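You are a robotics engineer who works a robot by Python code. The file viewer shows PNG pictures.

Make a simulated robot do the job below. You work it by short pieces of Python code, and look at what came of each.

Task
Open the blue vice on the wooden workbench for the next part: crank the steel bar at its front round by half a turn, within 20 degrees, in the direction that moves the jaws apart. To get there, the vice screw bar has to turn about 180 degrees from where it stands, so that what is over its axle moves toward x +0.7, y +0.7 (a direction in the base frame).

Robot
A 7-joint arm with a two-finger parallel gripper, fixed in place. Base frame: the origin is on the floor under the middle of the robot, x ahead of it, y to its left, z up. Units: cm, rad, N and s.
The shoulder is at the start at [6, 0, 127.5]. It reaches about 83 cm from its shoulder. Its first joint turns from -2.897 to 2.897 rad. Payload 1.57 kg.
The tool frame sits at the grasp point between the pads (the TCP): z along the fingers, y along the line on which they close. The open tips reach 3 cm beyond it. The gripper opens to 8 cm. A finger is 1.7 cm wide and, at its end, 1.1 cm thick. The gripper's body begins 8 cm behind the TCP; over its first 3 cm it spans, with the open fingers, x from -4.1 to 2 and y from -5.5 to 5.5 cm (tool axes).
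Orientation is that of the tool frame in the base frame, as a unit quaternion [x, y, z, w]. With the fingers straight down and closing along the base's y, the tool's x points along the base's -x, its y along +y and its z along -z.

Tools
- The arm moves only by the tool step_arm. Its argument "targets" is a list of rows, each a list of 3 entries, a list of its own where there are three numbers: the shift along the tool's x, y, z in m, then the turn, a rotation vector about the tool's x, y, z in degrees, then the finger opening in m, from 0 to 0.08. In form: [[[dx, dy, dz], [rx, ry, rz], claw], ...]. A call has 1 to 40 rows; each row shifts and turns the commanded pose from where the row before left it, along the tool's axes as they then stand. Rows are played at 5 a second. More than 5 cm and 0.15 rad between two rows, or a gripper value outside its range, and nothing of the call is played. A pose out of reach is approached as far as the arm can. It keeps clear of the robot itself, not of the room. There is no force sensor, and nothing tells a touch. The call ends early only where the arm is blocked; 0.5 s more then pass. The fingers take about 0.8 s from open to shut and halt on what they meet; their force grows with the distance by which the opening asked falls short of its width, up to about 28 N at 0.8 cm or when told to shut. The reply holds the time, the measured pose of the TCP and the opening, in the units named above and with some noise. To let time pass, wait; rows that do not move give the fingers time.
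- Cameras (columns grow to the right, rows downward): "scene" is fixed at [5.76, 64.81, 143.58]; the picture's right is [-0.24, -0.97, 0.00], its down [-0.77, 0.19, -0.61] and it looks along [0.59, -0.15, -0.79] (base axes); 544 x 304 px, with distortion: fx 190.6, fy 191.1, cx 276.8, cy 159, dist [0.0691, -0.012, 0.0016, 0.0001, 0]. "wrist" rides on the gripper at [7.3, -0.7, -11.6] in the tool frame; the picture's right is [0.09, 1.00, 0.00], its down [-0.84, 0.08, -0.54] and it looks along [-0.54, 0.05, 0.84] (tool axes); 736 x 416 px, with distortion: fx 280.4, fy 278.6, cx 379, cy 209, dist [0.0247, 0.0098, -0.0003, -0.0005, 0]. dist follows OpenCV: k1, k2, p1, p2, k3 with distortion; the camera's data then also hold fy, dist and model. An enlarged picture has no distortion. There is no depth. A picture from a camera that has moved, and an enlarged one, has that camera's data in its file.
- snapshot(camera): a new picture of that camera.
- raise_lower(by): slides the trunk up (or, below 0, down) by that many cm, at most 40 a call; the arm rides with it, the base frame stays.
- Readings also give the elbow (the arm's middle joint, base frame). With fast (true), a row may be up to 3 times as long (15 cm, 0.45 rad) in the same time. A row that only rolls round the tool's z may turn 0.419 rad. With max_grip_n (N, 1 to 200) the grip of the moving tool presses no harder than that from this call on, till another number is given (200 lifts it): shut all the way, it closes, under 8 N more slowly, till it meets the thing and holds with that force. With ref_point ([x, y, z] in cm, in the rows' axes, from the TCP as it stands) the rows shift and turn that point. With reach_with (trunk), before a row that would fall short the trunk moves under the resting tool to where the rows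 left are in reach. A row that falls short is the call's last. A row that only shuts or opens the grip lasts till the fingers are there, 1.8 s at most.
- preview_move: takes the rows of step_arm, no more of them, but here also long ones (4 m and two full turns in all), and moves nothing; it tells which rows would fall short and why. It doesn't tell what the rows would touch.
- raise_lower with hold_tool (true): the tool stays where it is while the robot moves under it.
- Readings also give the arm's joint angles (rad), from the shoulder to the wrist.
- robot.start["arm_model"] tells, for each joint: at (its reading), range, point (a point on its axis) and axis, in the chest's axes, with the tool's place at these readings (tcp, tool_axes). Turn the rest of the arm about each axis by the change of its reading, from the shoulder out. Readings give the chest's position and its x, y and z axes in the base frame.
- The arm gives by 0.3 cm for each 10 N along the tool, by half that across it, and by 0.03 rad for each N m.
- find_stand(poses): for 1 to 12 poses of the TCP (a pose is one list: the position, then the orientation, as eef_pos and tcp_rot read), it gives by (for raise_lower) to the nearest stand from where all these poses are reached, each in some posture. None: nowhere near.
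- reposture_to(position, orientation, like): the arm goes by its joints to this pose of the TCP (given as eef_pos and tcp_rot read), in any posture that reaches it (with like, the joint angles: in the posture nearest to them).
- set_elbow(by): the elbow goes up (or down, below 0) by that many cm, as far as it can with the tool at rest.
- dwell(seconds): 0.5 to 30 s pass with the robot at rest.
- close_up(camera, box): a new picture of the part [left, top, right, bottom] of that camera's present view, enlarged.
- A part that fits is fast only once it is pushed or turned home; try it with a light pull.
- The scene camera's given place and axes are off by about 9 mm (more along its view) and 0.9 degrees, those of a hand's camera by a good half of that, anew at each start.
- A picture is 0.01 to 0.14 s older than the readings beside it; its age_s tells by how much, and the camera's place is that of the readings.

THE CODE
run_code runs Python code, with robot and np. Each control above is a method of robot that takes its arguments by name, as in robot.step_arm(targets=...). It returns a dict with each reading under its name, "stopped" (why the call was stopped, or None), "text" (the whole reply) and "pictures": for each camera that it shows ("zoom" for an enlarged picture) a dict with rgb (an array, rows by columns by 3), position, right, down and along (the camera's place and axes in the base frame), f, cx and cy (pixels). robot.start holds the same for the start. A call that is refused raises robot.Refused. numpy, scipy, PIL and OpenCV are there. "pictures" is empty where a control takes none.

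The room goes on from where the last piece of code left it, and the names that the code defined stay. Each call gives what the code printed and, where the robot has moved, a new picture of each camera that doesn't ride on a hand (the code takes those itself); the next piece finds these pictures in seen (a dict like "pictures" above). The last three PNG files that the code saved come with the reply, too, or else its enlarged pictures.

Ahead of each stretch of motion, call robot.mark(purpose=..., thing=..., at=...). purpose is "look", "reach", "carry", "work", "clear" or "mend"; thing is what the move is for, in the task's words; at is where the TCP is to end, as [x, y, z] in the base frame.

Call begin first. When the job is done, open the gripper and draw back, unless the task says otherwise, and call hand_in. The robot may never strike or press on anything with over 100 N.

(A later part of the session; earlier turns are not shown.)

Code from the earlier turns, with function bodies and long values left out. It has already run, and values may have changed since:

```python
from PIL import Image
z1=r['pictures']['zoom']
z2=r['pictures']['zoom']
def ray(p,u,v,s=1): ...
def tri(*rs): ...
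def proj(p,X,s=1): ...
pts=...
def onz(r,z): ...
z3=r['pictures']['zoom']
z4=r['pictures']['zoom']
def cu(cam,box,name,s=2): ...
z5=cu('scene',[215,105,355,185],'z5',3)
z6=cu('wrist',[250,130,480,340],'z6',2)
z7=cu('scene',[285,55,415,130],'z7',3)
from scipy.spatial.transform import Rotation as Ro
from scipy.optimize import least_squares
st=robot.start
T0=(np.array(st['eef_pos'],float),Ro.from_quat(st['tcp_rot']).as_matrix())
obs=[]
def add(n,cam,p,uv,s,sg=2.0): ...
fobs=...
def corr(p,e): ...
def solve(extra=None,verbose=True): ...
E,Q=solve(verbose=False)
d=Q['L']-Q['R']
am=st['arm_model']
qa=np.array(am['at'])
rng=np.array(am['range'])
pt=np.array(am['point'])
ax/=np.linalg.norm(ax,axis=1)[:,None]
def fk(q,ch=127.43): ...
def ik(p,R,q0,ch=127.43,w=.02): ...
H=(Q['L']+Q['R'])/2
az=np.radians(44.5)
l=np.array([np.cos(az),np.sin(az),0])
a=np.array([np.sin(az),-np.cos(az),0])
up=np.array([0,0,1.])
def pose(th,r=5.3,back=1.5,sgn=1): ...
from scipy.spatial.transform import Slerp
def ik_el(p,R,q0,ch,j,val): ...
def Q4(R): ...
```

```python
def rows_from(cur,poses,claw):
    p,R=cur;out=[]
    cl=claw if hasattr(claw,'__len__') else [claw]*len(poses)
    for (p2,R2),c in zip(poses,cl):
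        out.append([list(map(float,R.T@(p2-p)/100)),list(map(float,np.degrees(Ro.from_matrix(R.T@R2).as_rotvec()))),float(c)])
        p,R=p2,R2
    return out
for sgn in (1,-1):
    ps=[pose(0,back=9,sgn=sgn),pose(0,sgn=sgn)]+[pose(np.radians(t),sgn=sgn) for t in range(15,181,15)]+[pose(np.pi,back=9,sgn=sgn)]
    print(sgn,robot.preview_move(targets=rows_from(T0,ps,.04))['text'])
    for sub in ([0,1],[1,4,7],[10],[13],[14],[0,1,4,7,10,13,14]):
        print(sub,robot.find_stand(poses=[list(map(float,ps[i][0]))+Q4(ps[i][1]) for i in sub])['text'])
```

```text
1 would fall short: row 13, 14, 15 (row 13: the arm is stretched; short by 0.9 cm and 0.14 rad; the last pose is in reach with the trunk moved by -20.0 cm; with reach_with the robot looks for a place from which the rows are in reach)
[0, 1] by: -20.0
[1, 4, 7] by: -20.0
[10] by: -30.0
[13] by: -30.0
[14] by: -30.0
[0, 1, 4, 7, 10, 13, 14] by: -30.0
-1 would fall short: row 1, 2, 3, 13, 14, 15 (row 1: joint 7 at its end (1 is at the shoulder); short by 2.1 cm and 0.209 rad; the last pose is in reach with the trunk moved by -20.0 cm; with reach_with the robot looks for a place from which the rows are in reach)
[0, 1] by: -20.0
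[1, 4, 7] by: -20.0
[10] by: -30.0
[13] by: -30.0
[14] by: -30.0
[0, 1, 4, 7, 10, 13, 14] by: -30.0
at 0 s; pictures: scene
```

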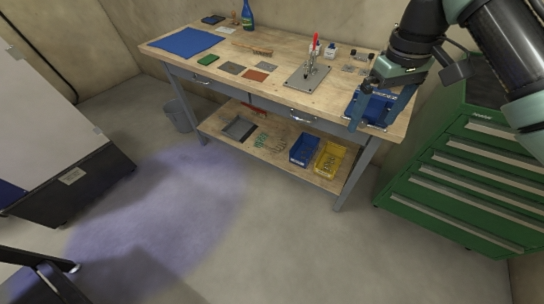

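```python
import cv2
S=seen['scene']
def ray_d(p,u,v):
    K=np.array([[p['f'],0,p['cx']],[0,p['fy'],p['cy']],[0,0,1]])
    x,y=cv2.undistortPoints(np.array([[[u,v]]],float),K,np.array(p['dist']))[0,0]
    d=p['along']+x*p['right']+y*p['down'];return p['position'],d/np.linalg.norm(d)
print('cab floor',onz(ray_d(S,374,206),0),onz(ray_d(S,535,273),0))
for z in (80,90,100,110): print(z,onz(ray_d(S,464,104),z))
print('stool',onz(ray_d(S,76,268),0))
for ch in (107.43,102.43):
    q=np.array(st['joint angles'])
    p0=T0[0]+[0,0,ch-127.43]
    p1,R1=pose(np.radians(2.7),back=9,sgn=-1)
    sl=Slerp([0,1],Ro.from_matrix([T0[1],R1]))
    for s in np.linspace(0,1,11)[1:]:
        q,e=ik(p0+(p1-p0)*s,sl(s).as_matrix(),q,ch);js=fk(q,ch)[2];print(q,round(e,2),js[3],js[5])
    for th in np.radians([0,45,90,135,180])+.047:
        q,e=ik(*pose(th,sgn=-1),q,ch);print(' ',q,round(e,2),fk(q,ch)[2][3],fk(q,ch)[2][5])
```

```text
cab floor [ 48.63 -24.65   0.  ] [-11.63 -94.48   0.  ]
80 [ 63.64 -47.09  80.  ]
90 [ 54.53 -29.49  90.  ]
100 [ 45.43 -11.89 100.  ]
110 [ 36.33   5.71 110.  ]
stool [ 59.73 181.77   0.  ]
[-1.78  1.36  1.09  1.8  -1.41 -1.9   0.25] 0.0 [  2.53  29.54 102.5 ] [ 28.67  34.03 116.86]
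[-1.87  1.26  1.06  1.95 -1.38 -1.77  0.41] 0.0 [ 0.04 28.51 99.63] [ 25.3   32.45 115.64]
[-1.95  1.14  1.05  2.06 -1.36 -1.65  0.61] 0.0 [-1.93 26.86 96.27] [ 22.19  31.65 113.72]
[-2.03  1.01  1.04  2.12 -1.38 -1.53  0.86] 0.0 [-3.14 24.66 92.69] [ 19.61  31.62 111.23]
[-2.08  0.87  1.04  2.13 -1.44 -1.44  1.15] 0.0 [-3.36 22.2  89.3 ] [ 17.76  32.28 108.32]
[-2.1   0.75  1.03  2.09 -1.54 -1.39  1.47] 0.0 [-2.65 19.96 86.55] [ 16.81  33.5  105.19]
[-2.08  0.66  1.01  2.01 -1.67 -1.39  1.79] 0.0 [-1.34 18.44 84.73] [ 16.87  35.13 102.03]
[-2.02  0.61  0.97  1.9  -1.82 -1.42  2.1 ] 0.0 [ 0.23 17.91 83.87] [17.98 36.99 99.06]
[-1.92  0.61  0.93  1.77 -1.97 -1.48  2.4 ] 0.0 [ 1.98 18.34 83.84] [20.12 38.86 96.46]
[-1.79  0.64  0.88  1.61 -2.1  -1.57  2.67] 0.0 [ 4.04 19.46 84.48] [23.18 40.56 94.39]
  [-1.7   0.58  0.94  1.72 -2.01 -1.41  2.63] 0.0 [ 6.11 18.19 83.38] [28.43 35.21 94.39]
  [-1.69  0.75  1.    1.69 -2.13 -1.31  1.82] 0.0 [ 5.87 21.83 86.64] [29.66 36.42 98.06]
  [-1.63  0.94  1.07  1.51 -2.3  -1.24  1.14] 0.0 [ 7.09 25.12 90.79] [32.38 39.09 99.44]
  [-1.56  1.06  1.17  1.28 -2.46 -1.24  0.54] 0.0 [ 9.12 26.7  93.77] [35.   41.67 97.72]
  [-1.52  1.11  1.31  1.14 -2.61 -1.25 -0.07] 0.0 [10.18 27.05 94.78] [35.98 42.63 93.91]
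[-1.77  1.37  1.08  1.8  -1.42 -1.9   0.25] 0.0 [ 2.64 29.6  97.79] [ 28.67  34.03 112.36]
[-1.86  1.28  1.04  1.94 -1.4  -1.79  0.41] 0.0 [ 0.28 28.71 95.22] [ 25.3   32.45 111.64]
[-1.93  1.17  1.01  2.05 -1.39 -1.67  0.6 ] 0.0 [-1.56 27.32 92.15] [ 22.19  31.65 110.22]
[-1.99  1.05  0.99  2.11 -1.41 -1.56  0.83] 0.0 [-2.64 25.48 88.82] [ 19.61  31.62 108.23]
[-2.03  0.92  0.97  2.12 -1.47 -1.47  1.1 ] 0.0 [-2.82 23.43 85.63] [ 17.76  32.28 105.82]
[-2.04  0.81  0.95  2.1  -1.57 -1.42  1.4 ] 0.0 [-2.13 21.56 82.99] [ 16.81  33.5  103.19]
[-2.01  0.72  0.91  2.03 -1.7  -1.4   1.7 ] 0.0 [-0.84 20.26 81.18] [ 16.87  35.13 100.53]
[-1.94  0.68  0.87  1.93 -1.84 -1.42  1.99] 0.0 [ 0.78 19.76 80.26] [17.98 36.99 98.06]
[-1.85  0.67  0.83  1.81 -1.99 -1.47  2.28] 0.0 [ 2.64 20.04 80.15] [20.12 38.86 95.96]
[-1.73  0.69  0.78  1.67 -2.12 -1.56  2.54] 0.0 [ 4.82 20.92 80.74] [23.18 40.56 94.39]
  [-1.63  0.65  0.84  1.78 -2.02 -1.39  2.49] 0.0 [ 7.02 19.84 79.75] [28.43 35.21 94.39]
  [-1.64  0.82  0.91  1.72 -2.14 -1.29  1.7 ] 0.0 [ 6.78 23.36 83.39] [29.66 36.42 98.06]
  [-1.6   1.    0.99  1.54 -2.3  -1.23  1.03] 0.0 [ 7.78 26.23 87.67] [32.38 39.09 99.44]
  [-1.55  1.12  1.1   1.33 -2.46 -1.23  0.42] 0.0 [ 9.34 27.52 90.57] [35.   41.67 97.72]
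  [-1.54  1.17  1.26  1.21 -2.61 -1.22 -0.18] 0.0 [ 9.8  27.85 91.53] [35.98 42.63 93.91]
at 0 s; pictures: none, as the robot has not moved
```

```python
th0=np.radians(2.7)
g=pose(th0,sgn=-1)
robot.mark(purpose='reach',thing='steel bar of the blue vice',at=[round(float(v),1) for v in g[0]])
r=robot.raise_lower(by=-20)
print(r['text'])
def cur(r): return np.array(r['eef_pos'],float),Ro.from_quat(r['tcp_rot']).as_matrix()
T1=cur(r)
ps=[pose(th0,back=9,sgn=-1),g]+[pose(th0+np.radians(t),sgn=-1) for t in range(15,181,15)]+[pose(th0+np.pi,back=11,sgn=-1)]
print(robot.preview_move(targets=rows_from(T1,ps,.04))['text'])
z8=cu('scene',[335,92,405,137],'z8',3)
w1=robot.snapshot(camera='wrist')['pictures']['wrist']
Image.fromarray(w1['rgb']).resize((1472,832),Image.LANCZOS).save('w1.png')
```

```text
time: 2.8
eef_pos: [32.09, 36.37, 94.97]
tcp_rot: [0.0, 1.0, 0.001, 0.0]
opening: 8.01
joint angles: [-1.681, 1.442, 1.134, 1.611, -1.447, -2.011, 0.124]
elbow: [5.85, 29.88, 104.91]
trunk travel left (down, up): [-45.0, 54.0]
chest position: [-0.04, -0.07, 107.52]
chest axes: [[1.0, 0.0, 0.0001], [0.0, 1.0, 0.0001], [-0.0001, -0.0001, 1.0]]
every row is in reach
at 3 s; pictures: scene, z8.png, w1.png
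```

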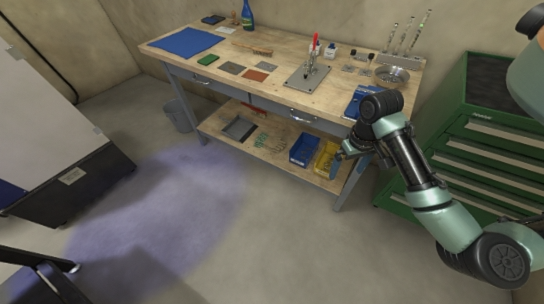

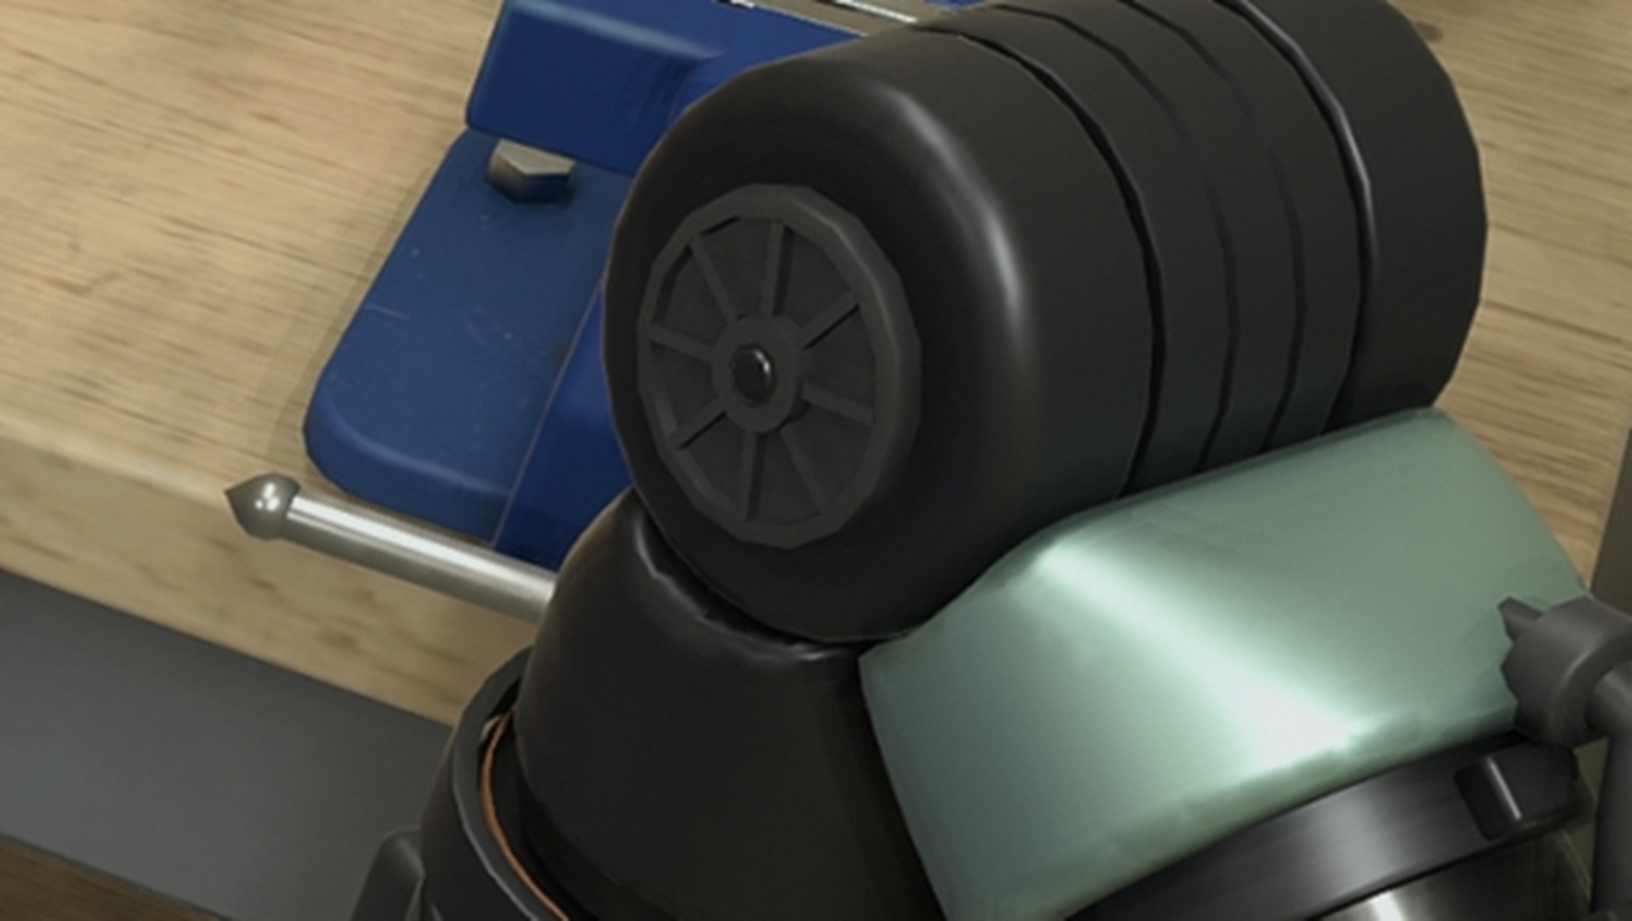

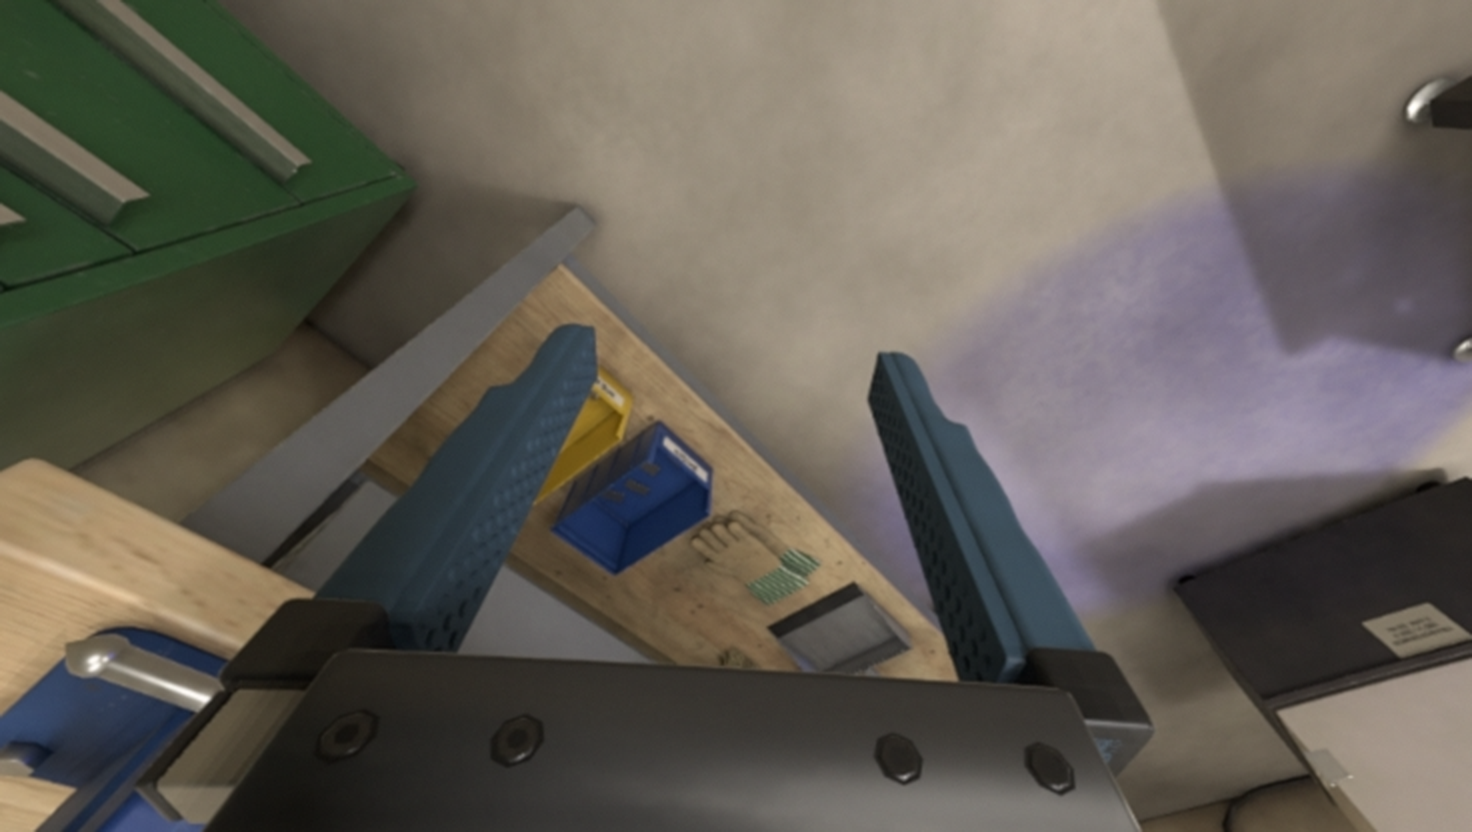

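```python
z9=cu('wrist',[0,280,150,400],'z9',2)
z10=cu('wrist',[270,170,480,345],'z10',2)
print(proj(corr(z9,E['w']),Q['R'],2),proj(corr(z9,E['w']),Q['Rt'],2))
for k in ('d1','d2','s1','s2','o1','o2'): print(k,proj(corr(z10,E['w']),Q[k],2))
```

```text
[377.94 343.43] [292.9  296.51]
d1 [986.24 573.34]
d2 [781.67 681.51]
s1 [953.45 528.72]
s2 [506.58 185.37]
o1 [472.69 348.22]
o2 [501.03 299.96]
at 3 s; pictures: z9.png, z10.png
```

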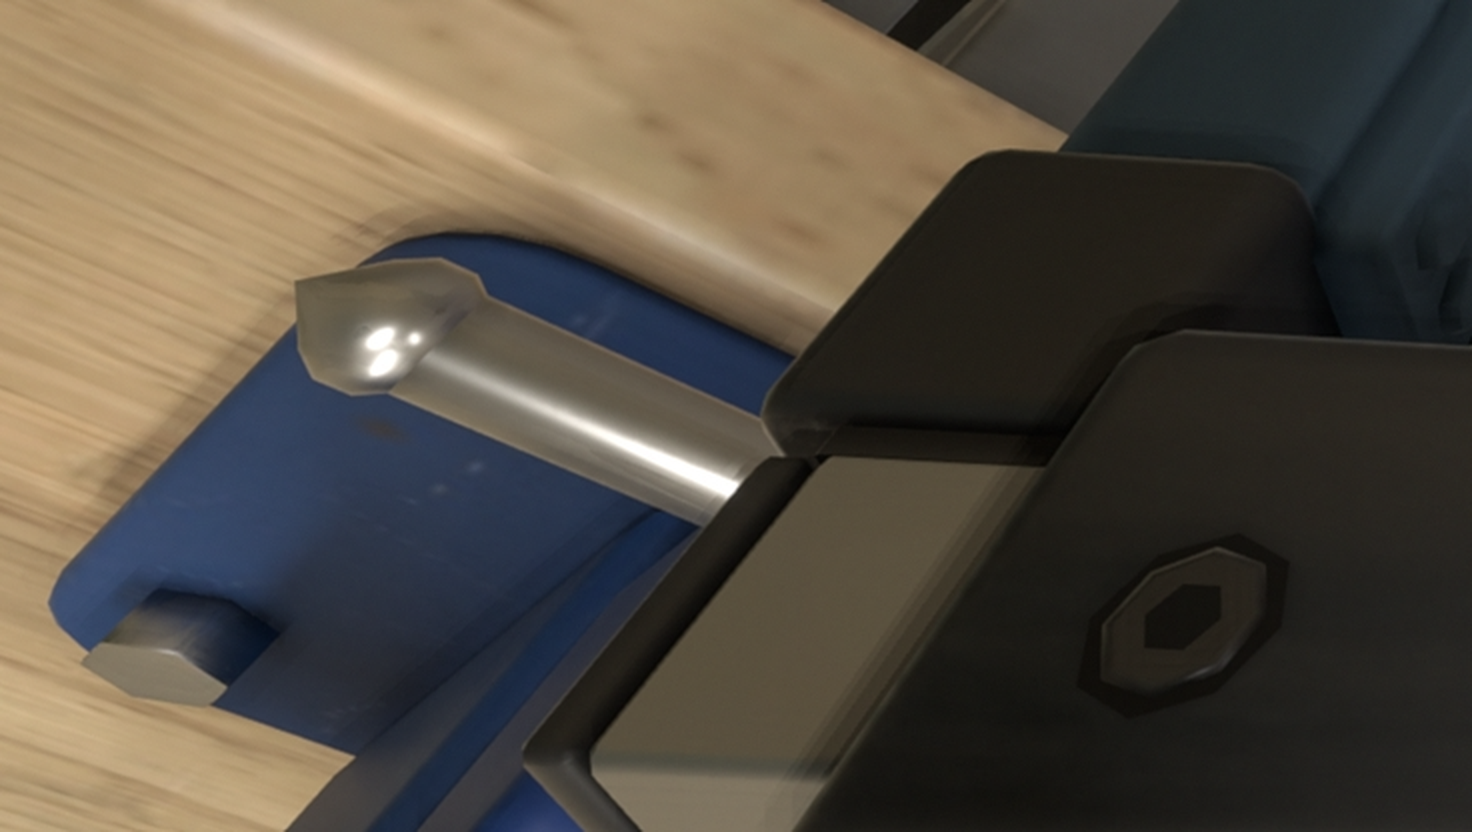

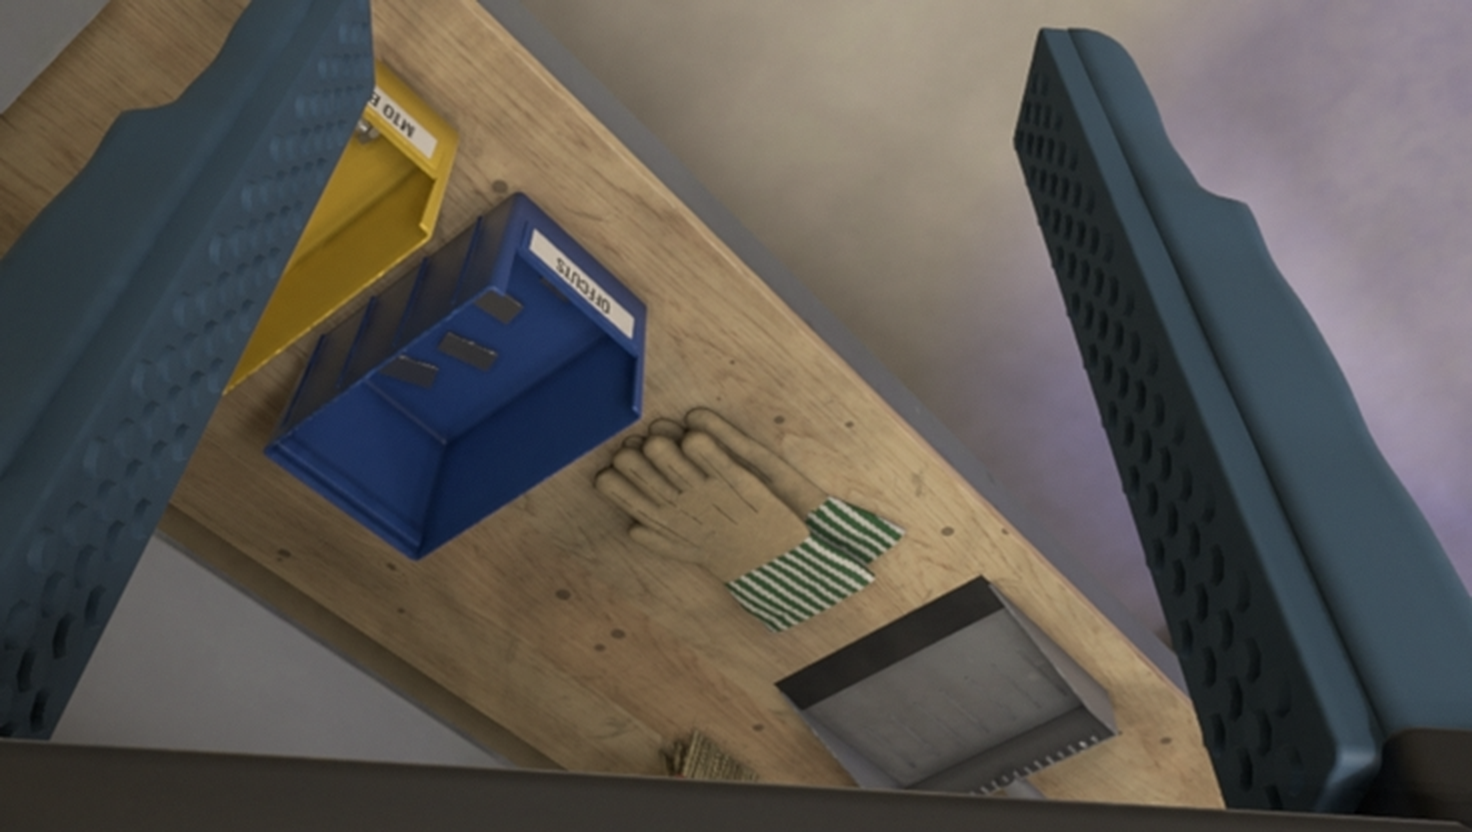

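```python
add('Rt','w',z9,(296,281),2,5);add('R','w',z9,(390,326),2,8)
for n,uv in (('d1',(982,575)),('d2',(776,685)),('s1',(947,531)),('s2',(500,187)),('o1',(467,351)),('o2',(498,304)),('s4',(1165,741)),('s3',(757,728))): add(n,'w',z10,uv,2,3)
add('Lt','s',z8,(224,492),3,3);add('L','s',z8,(265,506),3,4)
E,Q=solve()
d=Q['L']-Q['R'];print(np.linalg.norm(d),np.degrees(np.arctan2(d[1],d[0])),np.degrees(np.arcsin(d[2]/np.linalg.norm(d))),(Q['L']+Q['R'])/2)
d=Q['Lt']-Q['Rt'];print(np.linalg.norm(d),np.degrees(np.arctan2(d[1],d[0])),np.degrees(np.arcsin(d[2]/np.linalg.norm(d))),(Q['Lt']+Q['Rt'])/2)
for a_,b_,p,c,s in (((105,248),(1502,715),z3,'s',3),((443,175),(1150,703),z4,'w',2)):
    A=onz(ray(corr(p,E[c]),*a_,s),Q['k1'][2]);B=onz(ray(corr(p,E[c]),*b_,s),Q['k1'][2]);d=B-A;print(A,B,np.degrees(np.arctan2(d[1],d[0]))%180)
```

```text
cost 42.34182834268439 {'s': array([ 0.06,  0.62,  1.42, -0.07,  0.1 ,  0.46]), 'w': array([ 0.7 , -0.15, -0.16,  0.32, -0.15, -0.44])} [2.98 0.79]
L [54.55 26.94 94.  ] [0.29 0.19 0.28]
Lt [54.92 27.61 94.16] [0.28 0.19 0.27]
R [43.63 16.34 94.38] [0.21 0.17 0.19]
Rt [43.04 15.78 94.36] [0.2  0.16 0.17]
corner [43.05  6.57 89.41] [0.35 0.41 0.41]
d1 [117.23  65.76  22.89] [1.07 0.58 0.88]
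d2 [134.43  48.77  22.92] [1.29 0.63 0.88]
dh [151.06  81.13  26.88] [2.04 0.84 1.49]
k1 [71.21 31.28 89.44] [0.4  0.25 0.31]
k2 [72.2  24.37 89.44] [0.44 0.27 0.31]
o1 [95.42 19.49 22.88] [1.26 0.63 1.42]
o2 [90.   21.94 23.29] [1.14 0.56 1.36]
o3 [96.05 15.42 25.24] [1.38 0.73 1.61]
pc [77.12 30.   89.45] [0.47 0.28 0.31]
s1 [111.82  61.74  22.93] [1.   0.55 0.85]
s2 [79.39 22.3  22.93] [0.74 0.46 0.85]
s3 [141.41  47.51  22.93] [1.41 0.7  0.85]
s4 [139.24  87.47  22.94] [1.32 1.27 0.85]
[  0.1   1.4   2.   -0.1   0.2   0.9   2.6  -0.6  -0.4   1.1  -0.5  -1.5
  -0.2  -1.3   0.2  -0.    0.3   0.2   0.1  -0.1   0.2  -0.   -0.5  -0.1
  -0.6  -0.5   0.1  -0.1  -0.4  -0.3   0.1  -0.4  -0.3  -0.2   0.    0.3
  -0.    0.5   0.7  -0.2   0.3   0.1   0.5   0.   -0.1   0.3 -22.3   0.1
  -5.   -0.5   0.2   0.2  -0.4   0.6   0.3   0.2   0.1   1.1  -0.2  -0.3
  -0.1  -0.6  -1.    0.2  -0.2   0.   -0.   -0.1   0.    0.1  -0.    0.7
  -0.2   0.3  -0.3  -0.4   0.    0.1   0.3  -0.2   0.2  -0.1   0.   -0.
  -0.7   0.    0.    0.2  -0.4  -0.    0.8   0.2   1.1  -0.3   1.5  -0.
   1.1   0.    0.9  -0.2   0.3  -0.4  -2.8  -0.2   0.8  -0.    0.2   0.4
   0.    0.2  -0.3  -0.5  -0.1  -0.2   0.6  -0.8   0.4   1.    0.2  -0.1
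  -0.3   0.3   0.4  -0.9   0.   -0.1   0.1   0.   -0.   -0.1   0.1   0. ]
15.217568060850011 44.16673329224962 -1.409863199979578 [49.09 21.64 94.19]
16.773554724447017 44.87776796149613 -0.6851504368815482 [48.98 21.7  94.26]
[145.88 112.18  89.44] [43.15  6.54 89.44] 45.79803772647952
[42.86  6.86 89.44] [80.46 45.33 89.44] 45.65639698123335
at 3 s; pictures: none, as the robot has not moved
```

```python
H=np.array([49.03,21.67,94.23]);az=np.radians(45.5)
l=np.array([np.cos(az),np.sin(az),0]);a=np.array([np.sin(az),-np.cos(az),0])
th0=np.radians(.7)
def ease(n,k=.25):
    t=(np.arange(n)+.5)/n
    v=np.minimum(1,np.minimum(t,1-t)/k); v=np.sin(v*np.pi/2)
    return np.cumsum(v)/v.sum()
def line(A,B,n,k=.25):
    sl=Slerp([0,1],Ro.from_matrix([A[1],B[1]]))
    return [(A[0]+(B[0]-A[0])*s,sl(min(s,1)).as_matrix()) for s in ease(n,k)]
pre=pose(th0,back=9.5,sgn=-1)
ps=line(T1,pre,22,.2)
rows=rows_from(T1,ps,list(.08-.04*ease(22)))
print(max(np.radians(np.linalg.norm(x[1])) for x in rows))
pv=robot.preview_move(targets=rows)['text'];print(pv)
if pv.startswith('every'):
    r=robot.step_arm(targets=rows);print(r['text'])
    T2=cur(r);print(pre[0],np.degrees(Ro.from_matrix(T2[1].T@pre[1]).as_rotvec()))
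    w2=robot.snapshot(camera='wrist')['pictures']['wrist']
    Image.fromarray(w2['rgb']).resize((1472,832),Image.LANCZOS).save('w2.png')
    z11=cu('scene',[335,92,405,137],'z11',3)
```

```text
0.13694786168487805
every row is in reach
time: 7.8
eef_pos: [38.46, 24.5, 94.08]
tcp_rot: [0.65, 0.276, 0.271, 0.654]
opening: 3.99
joint angles: [-1.908, 0.702, 1.061, 1.628, -2.187, -1.487, 2.763]
elbow: [1.7, 20.01, 86.02]
joints allow a turn about the tool's z of: [0.349, -6.109]
trunk travel left (down, up): [-45.0, 54.0]
chest position: [-0.04, -0.06, 107.5]
chest axes: [[1.0, 0.0, 0.0001], [0.0, 1.0, -0.0001], [-0.0001, 0.0001, 1.0]]
[38.54 24.55 94.29] [ 0.14 -0.01 -0.2 ]
at 8 s; pictures: scene, w2.png, z11.png
```

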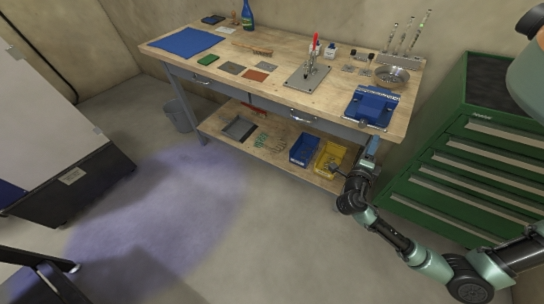

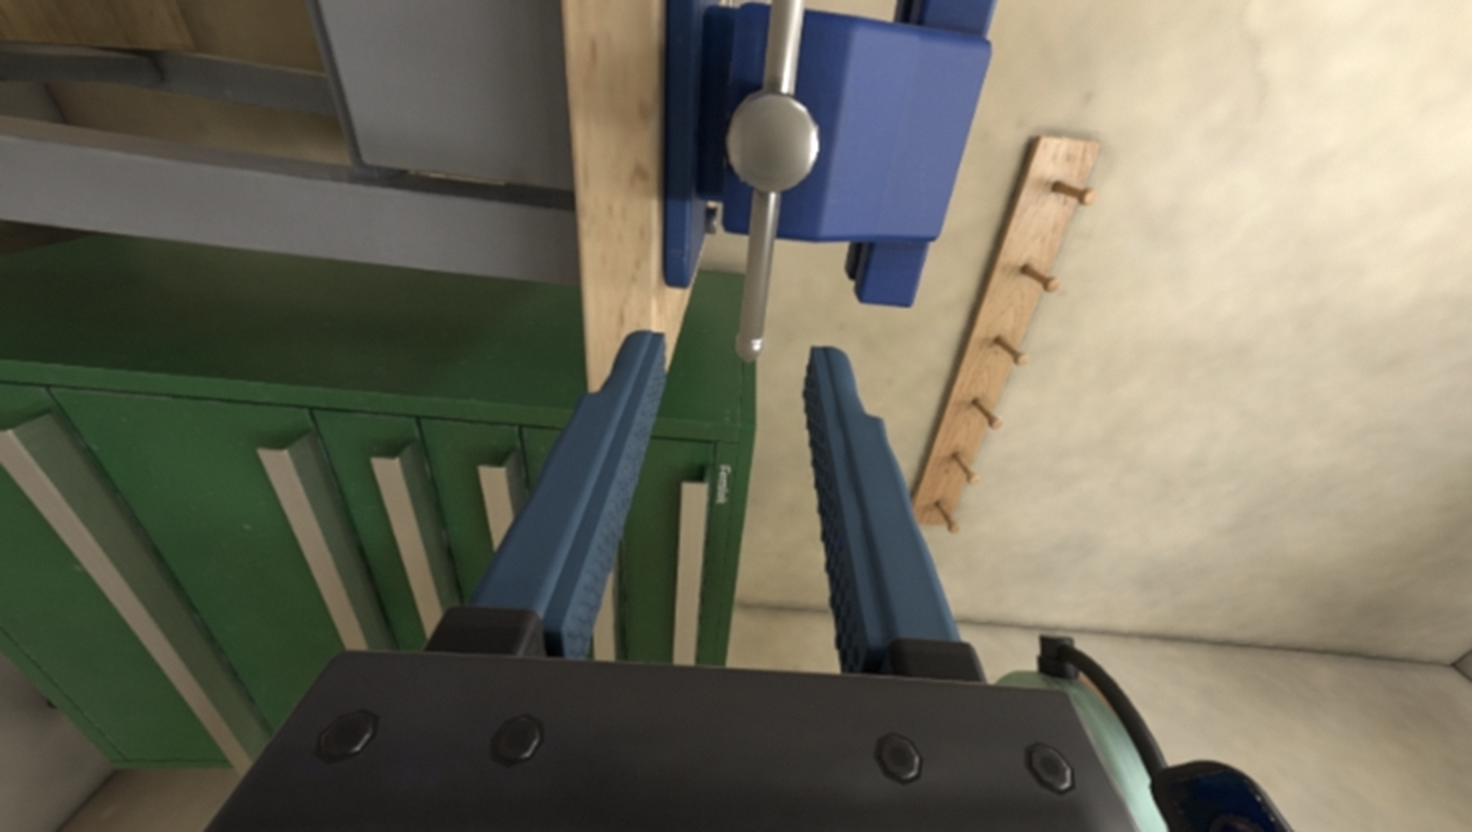

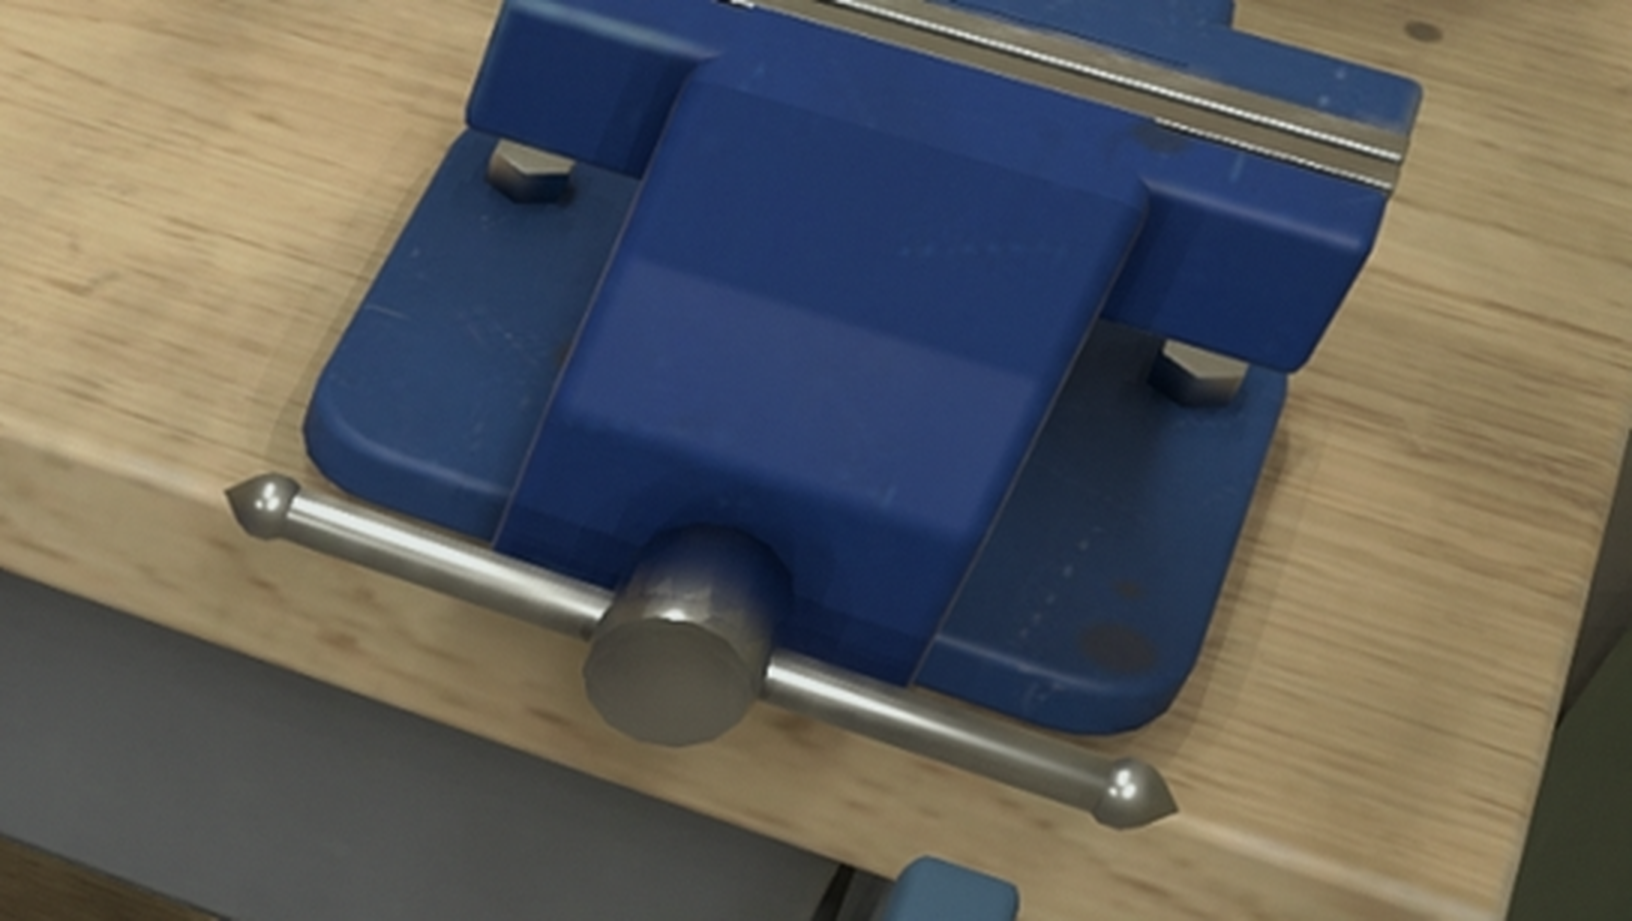

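```python
z12=cu('wrist',[290,0,490,200],'z12',2)
print({k:v for k,v in z12.items() if k!='rgb'})
for k in ('R','Rt'): print(k,proj(corr(z12,E['w']),Q[k],2),proj(corr(z11,E['s']),Q[k],3))
for b in (0,.8,1.2): print(b,proj(corr(z12,E['w']),H-b*a,2),proj(corr(z11,E['s']),H-b*a,3))
z13=cu('scene',[355,85,405,113],'z13',3)
```

```text
{'position': array([35.42, 37.76, 93.09]), 'right': array([0.07, 0.08, 0.99]), 'down': array([-0.97, -0.22,  0.09]), 'along': array([ 0.22, -0.97,  0.06]), 'f': 589.5, 'cx': 344.9, 'cy': 434.8, 'age_s': 0.046}
R [670.95 716.26] [1129.23  794.41]
Rt [665.96 754.54] [1178.57  813.2 ]
0 [709.31 284.21] [682.54 646.1 ]
0.8 [709.8  290.37] [670.43 673.18]
1.2 [710.06 293.62] [664.33 686.84]
at 8 s; pictures: z12.png, z13.png
```

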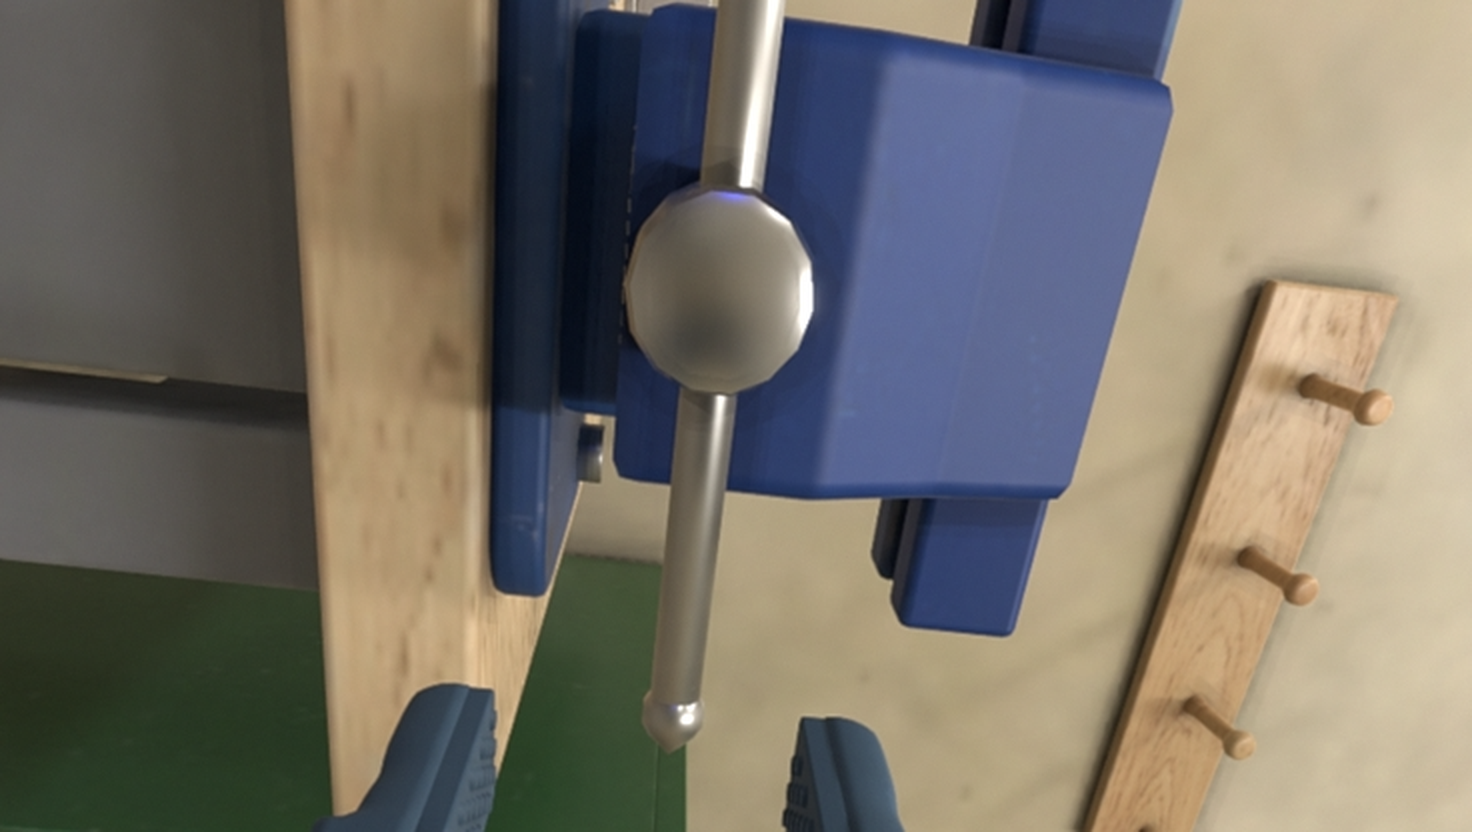

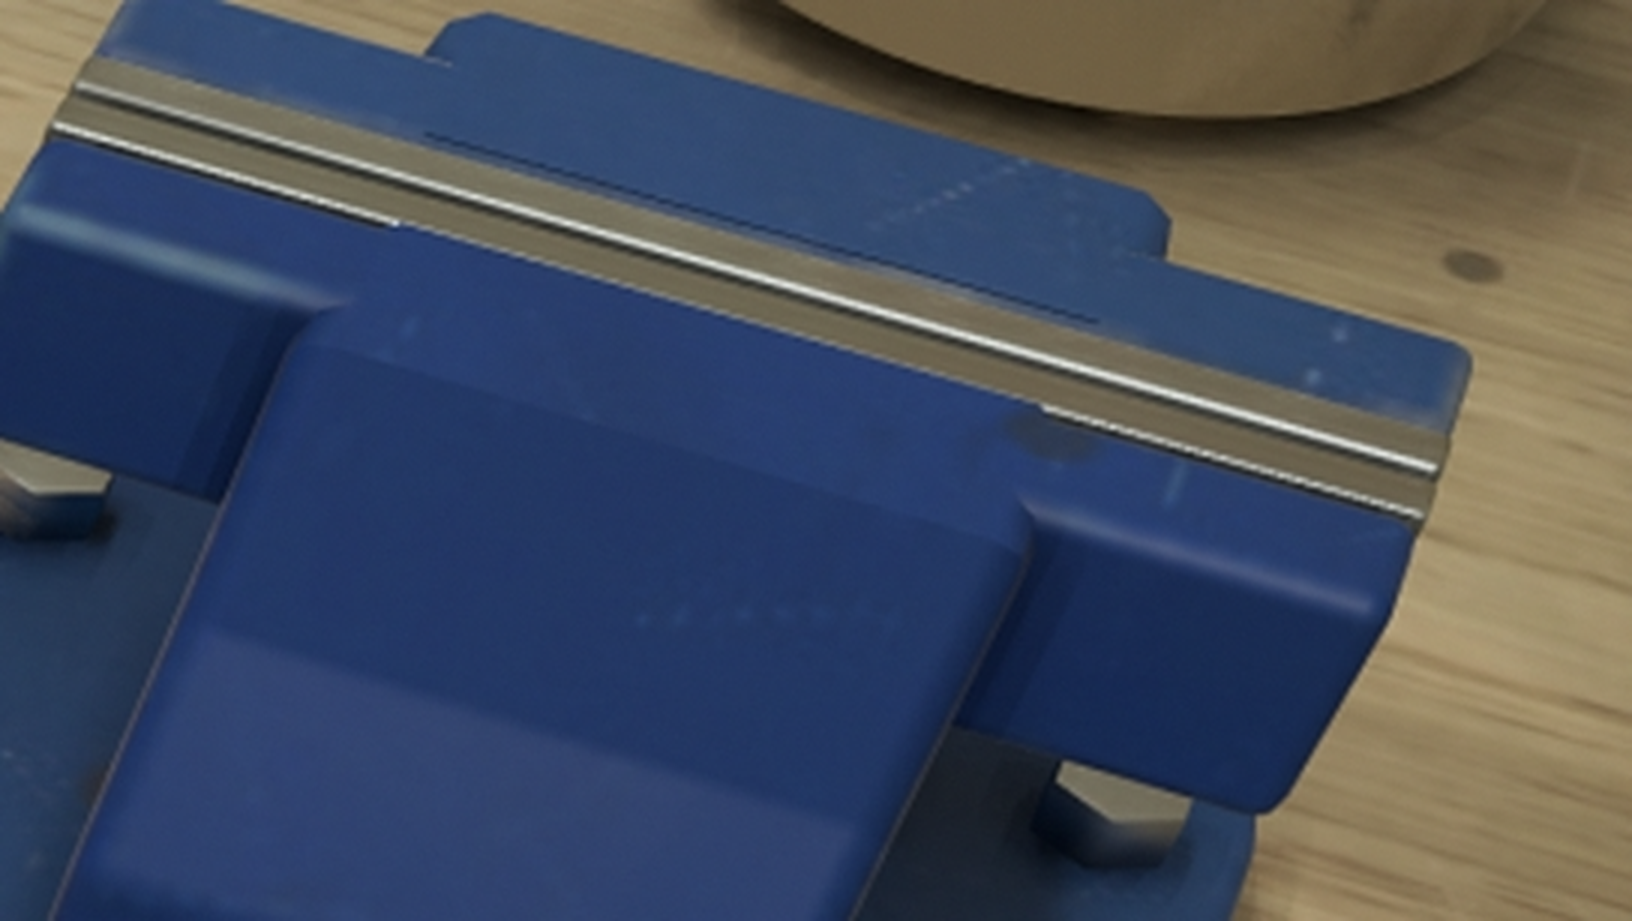

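```python
obs[:]=[o for o in obs if o[0]!='s4']
add('s4','w',z6,(1095,644),2,2);add('s4','w',z10,(1165,741),2,3)
add('F','w',z12,(719.5,293),2,3);add('F','s',z11,(673,682),3,3)
add('Rt','w',z12,(669,753),2,3);add('R','w',z12,(673,717),2,3)
add('Rt','s',z11,(1179,810),3,3);add('R','s',z11,(1131,793),3,4)
fobs+=[('w',z12,(493,689),2,T2,(1,-1),2.0),('w',z12,(803,718),2,T2,(1,1),2.0)]
def ex(E,Q):
    c=(Q['L']+Q['R']+Q['Lt']+Q['Rt'])/4;d=Q['F']-c
    return [(d@l)/.05,d[2]/.05,((Q['Lt']-Q['Rt'])@a)/.2]
E,Q=solve(ex)
for A,B in (('L','R'),('Lt','Rt')):
    d=Q[A]-Q[B];print(np.linalg.norm(d),np.degrees(np.arctan2(d[1],d[0])),np.degrees(np.arcsin(d[2]/np.linalg.norm(d))),(Q[A]+Q[B])/2)
Hn=(Q['L']+Q['R']+Q['Lt']+Q['Rt'])/4
print('H',Hn,'F rel',(Q['F']-Hn)@np.stack([l,a,up],1))
def onpl(r,p,n):
    o,d=r;return o+d*((p-o)@n)/(d@n)
B3=np.stack([l,a,up],1)
for uv in ((744,0),(732,186),(706,395),(676,690)):
    print((onpl(ray(corr(z12,E['w']),*uv,2),Hn,a)-Hn)@B3)
for nm,s_,w_ in (('front face top right',(968,545),(815,497)),('jaw top right',(1368,250),(1014,634)),('front face bottom right',(912,686),(618,470))):
    X,e=tri(ray(corr(z11,E['s']),*s_,3),ray(corr(z12,E['w']),*w_,2));print(nm,(X-Hn)@B3,e)
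```

```text
cost 23.17022557541113 {'s': array([ 0.04,  0.59,  1.41, -0.01,  0.1 ,  0.57]), 'w': array([ 0.74, -0.12, -0.21,  0.25, -0.16, -0.39])} [2.97 0.82]
F [48.19 22.46 94.4 ] [0.11 0.15 0.07]
L [54.43 27.03 94.21] [0.21 0.17 0.2 ]
Lt [54.76 27.73 94.4 ] [0.16 0.15 0.16]
R [43.59 16.39 94.47] [0.09 0.14 0.07]
Rt [43.02 15.83 94.45] [0.08 0.14 0.07]
corner [42.99  6.71 89.58] [0.28 0.4  0.38]
d1 [117.78  65.77  22.66] [0.95 0.47 0.79]
d2 [135.05  48.7   22.66] [1.1  0.53 0.8 ]
dh [150.9   80.99  27.38] [1.89 0.64 1.41]
k1 [71.13 31.31 89.62] [0.33 0.22 0.26]
k2 [72.11 24.42 89.62] [0.35 0.25 0.26]
o1 [95.47 19.51 23.06] [1.11 0.61 1.35]
o2 [90.06 21.98 23.45] [1.   0.54 1.27]
o3 [96.06 15.46 25.46] [1.23 0.71 1.53]
pc [77.03 30.02 89.63] [0.38 0.25 0.26]
s1 [112.39  61.76  22.63] [0.89 0.45 0.76]
s2 [79.73 22.22 22.63] [0.58 0.43 0.76]
s3 [142.13  47.55  22.63] [1.2  0.61 0.76]
s4 [140.05  88.92  22.63] [1.21 0.67 0.76]
[ 0.1  1.3  2.  -0.   0.2  1.1  2.7 -0.4 -0.5  0.8 -0.5 -1.3 -0.3 -0.6
  0.2 -0.1  0.3  0.   0.1 -0.2  0.2 -0.2 -0.5 -0.1 -0.6 -0.6 -0.2  0.
 -0.9 -0.2 -0.1 -0.3 -0.8 -0.2  0.   0.3 -0.1  0.7  0.3 -0.1 -0.1  0.2
  0.2  0.2 -0.4  0.4  0.2  0.2 -0.4  0.6  0.3  0.2  0.   1.  -0.2 -0.3
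 -0.1 -0.7 -0.7  0.1 -0.4 -0.5  0.2 -0.2  0.3 -0.1  0.1  0.4 -0.3  0.1
 -0.1 -0.6  0.5 -0.2  0.3 -0.4  0.3 -0.2  0.  -0.  -0.7  0.1 -0.   0.5
 -0.6 -0.   0.4  0.1  0.7 -0.5  1.  -0.1  0.9  0.   0.9 -0.1  0.3 -0.3
  0.8 -0.2  0.5  0.1  0.2 -0.  -0.7  0.   0.9  0.  -0.4  0.4 -1.2 -0.5
 -0.1 -0.2  0.3 -0.5  0.   0.5 -0.1  0.2 -0.9 -1.5 -0.8 -0.4  0.2 -1.7
  0.1  0.9 -0.  -0.1 -0.   0.8  0.7 -0.3  3.7  1.9  0.8  1.7  0.  -0.1
  0.2  0.  -0.   0.  -0.1 -0.1 -0.4  0.4  0.2]
15.188578313907975 44.475451365841806 -0.9822094776387746 [49.01 21.71 94.34]
16.717684179130934 45.38123712380845 -0.1720432884652571 [48.89 21.78 94.43]
H [48.95 21.75 94.39] F rel [-0.02 -1.05  0.02]
[ 3.69  0.   -0.04]
[ 1.38 -0.    0.08]
[-1.68 -0.    0.03]
[-7.07  0.    0.08]
front face top right [-3.58  1.86  2.38] [0.05, 0.05]
jaw top right [-7.01  4.85  7.82] [0.03, 0.03]
front face bottom right [-3.83  2.83 -1.46] [0.04, 0.04]
at 8 s; pictures: none, as the robot has not moved
```

```python
H=np.array([48.95,21.75,94.40]);th0=np.radians(.3)
RG,BK=5.6,1.6
g=pose(th0,r=RG,back=BK,sgn=-1)
robot.mark(purpose='reach',thing='steel bar of the blue vice',at=[round(float(v),1) for v in g[0]])
ps=line(T2,g,8,.35)
rows=rows_from(T2,ps,list(.04-.01*ease(8)))+[[[0,0,0],[0,0,0],0.0]]
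r=robot.step_arm(targets=rows);print(r['text'])
T3=cur(r);print(g[0],np.degrees(Ro.from_matrix(T3[1].T@g[1]).as_rotvec()))
w3=robot.snapshot(camera='wrist')['pictures']['wrist']
Image.fromarray(w3['rgb']).resize((1472,832),Image.LANCZOS).save('w3.png')
z14=cu('scene',[335,100,405,145],'z14',3)
```

```text
time: 10.5
eef_pos: [44.12, 18.87, 94.59]
tcp_rot: [0.651, 0.275, 0.272, 0.653]
opening: 0.97
joint angles: [-1.81, 0.651, 1.108, 1.754, -2.089, -1.306, 2.697]
elbow: [4.24, 19.64, 84.43]
joints allow a turn about the tool's z of: [0.349, -6.109]
trunk travel left (down, up): [-45.0, 54.0]
chest position: [-0.05, -0.07, 107.49]
chest axes: [[1.0, 0.0, 0.0001], [0.0, 1.0, 0.0001], [-0.0001, -0.0001, 1.0]]
[43.88 18.88 94.43] [ 0.06 -0.01 -0.01]
at 11 s; pictures: scene, w3.png, z14.png
```

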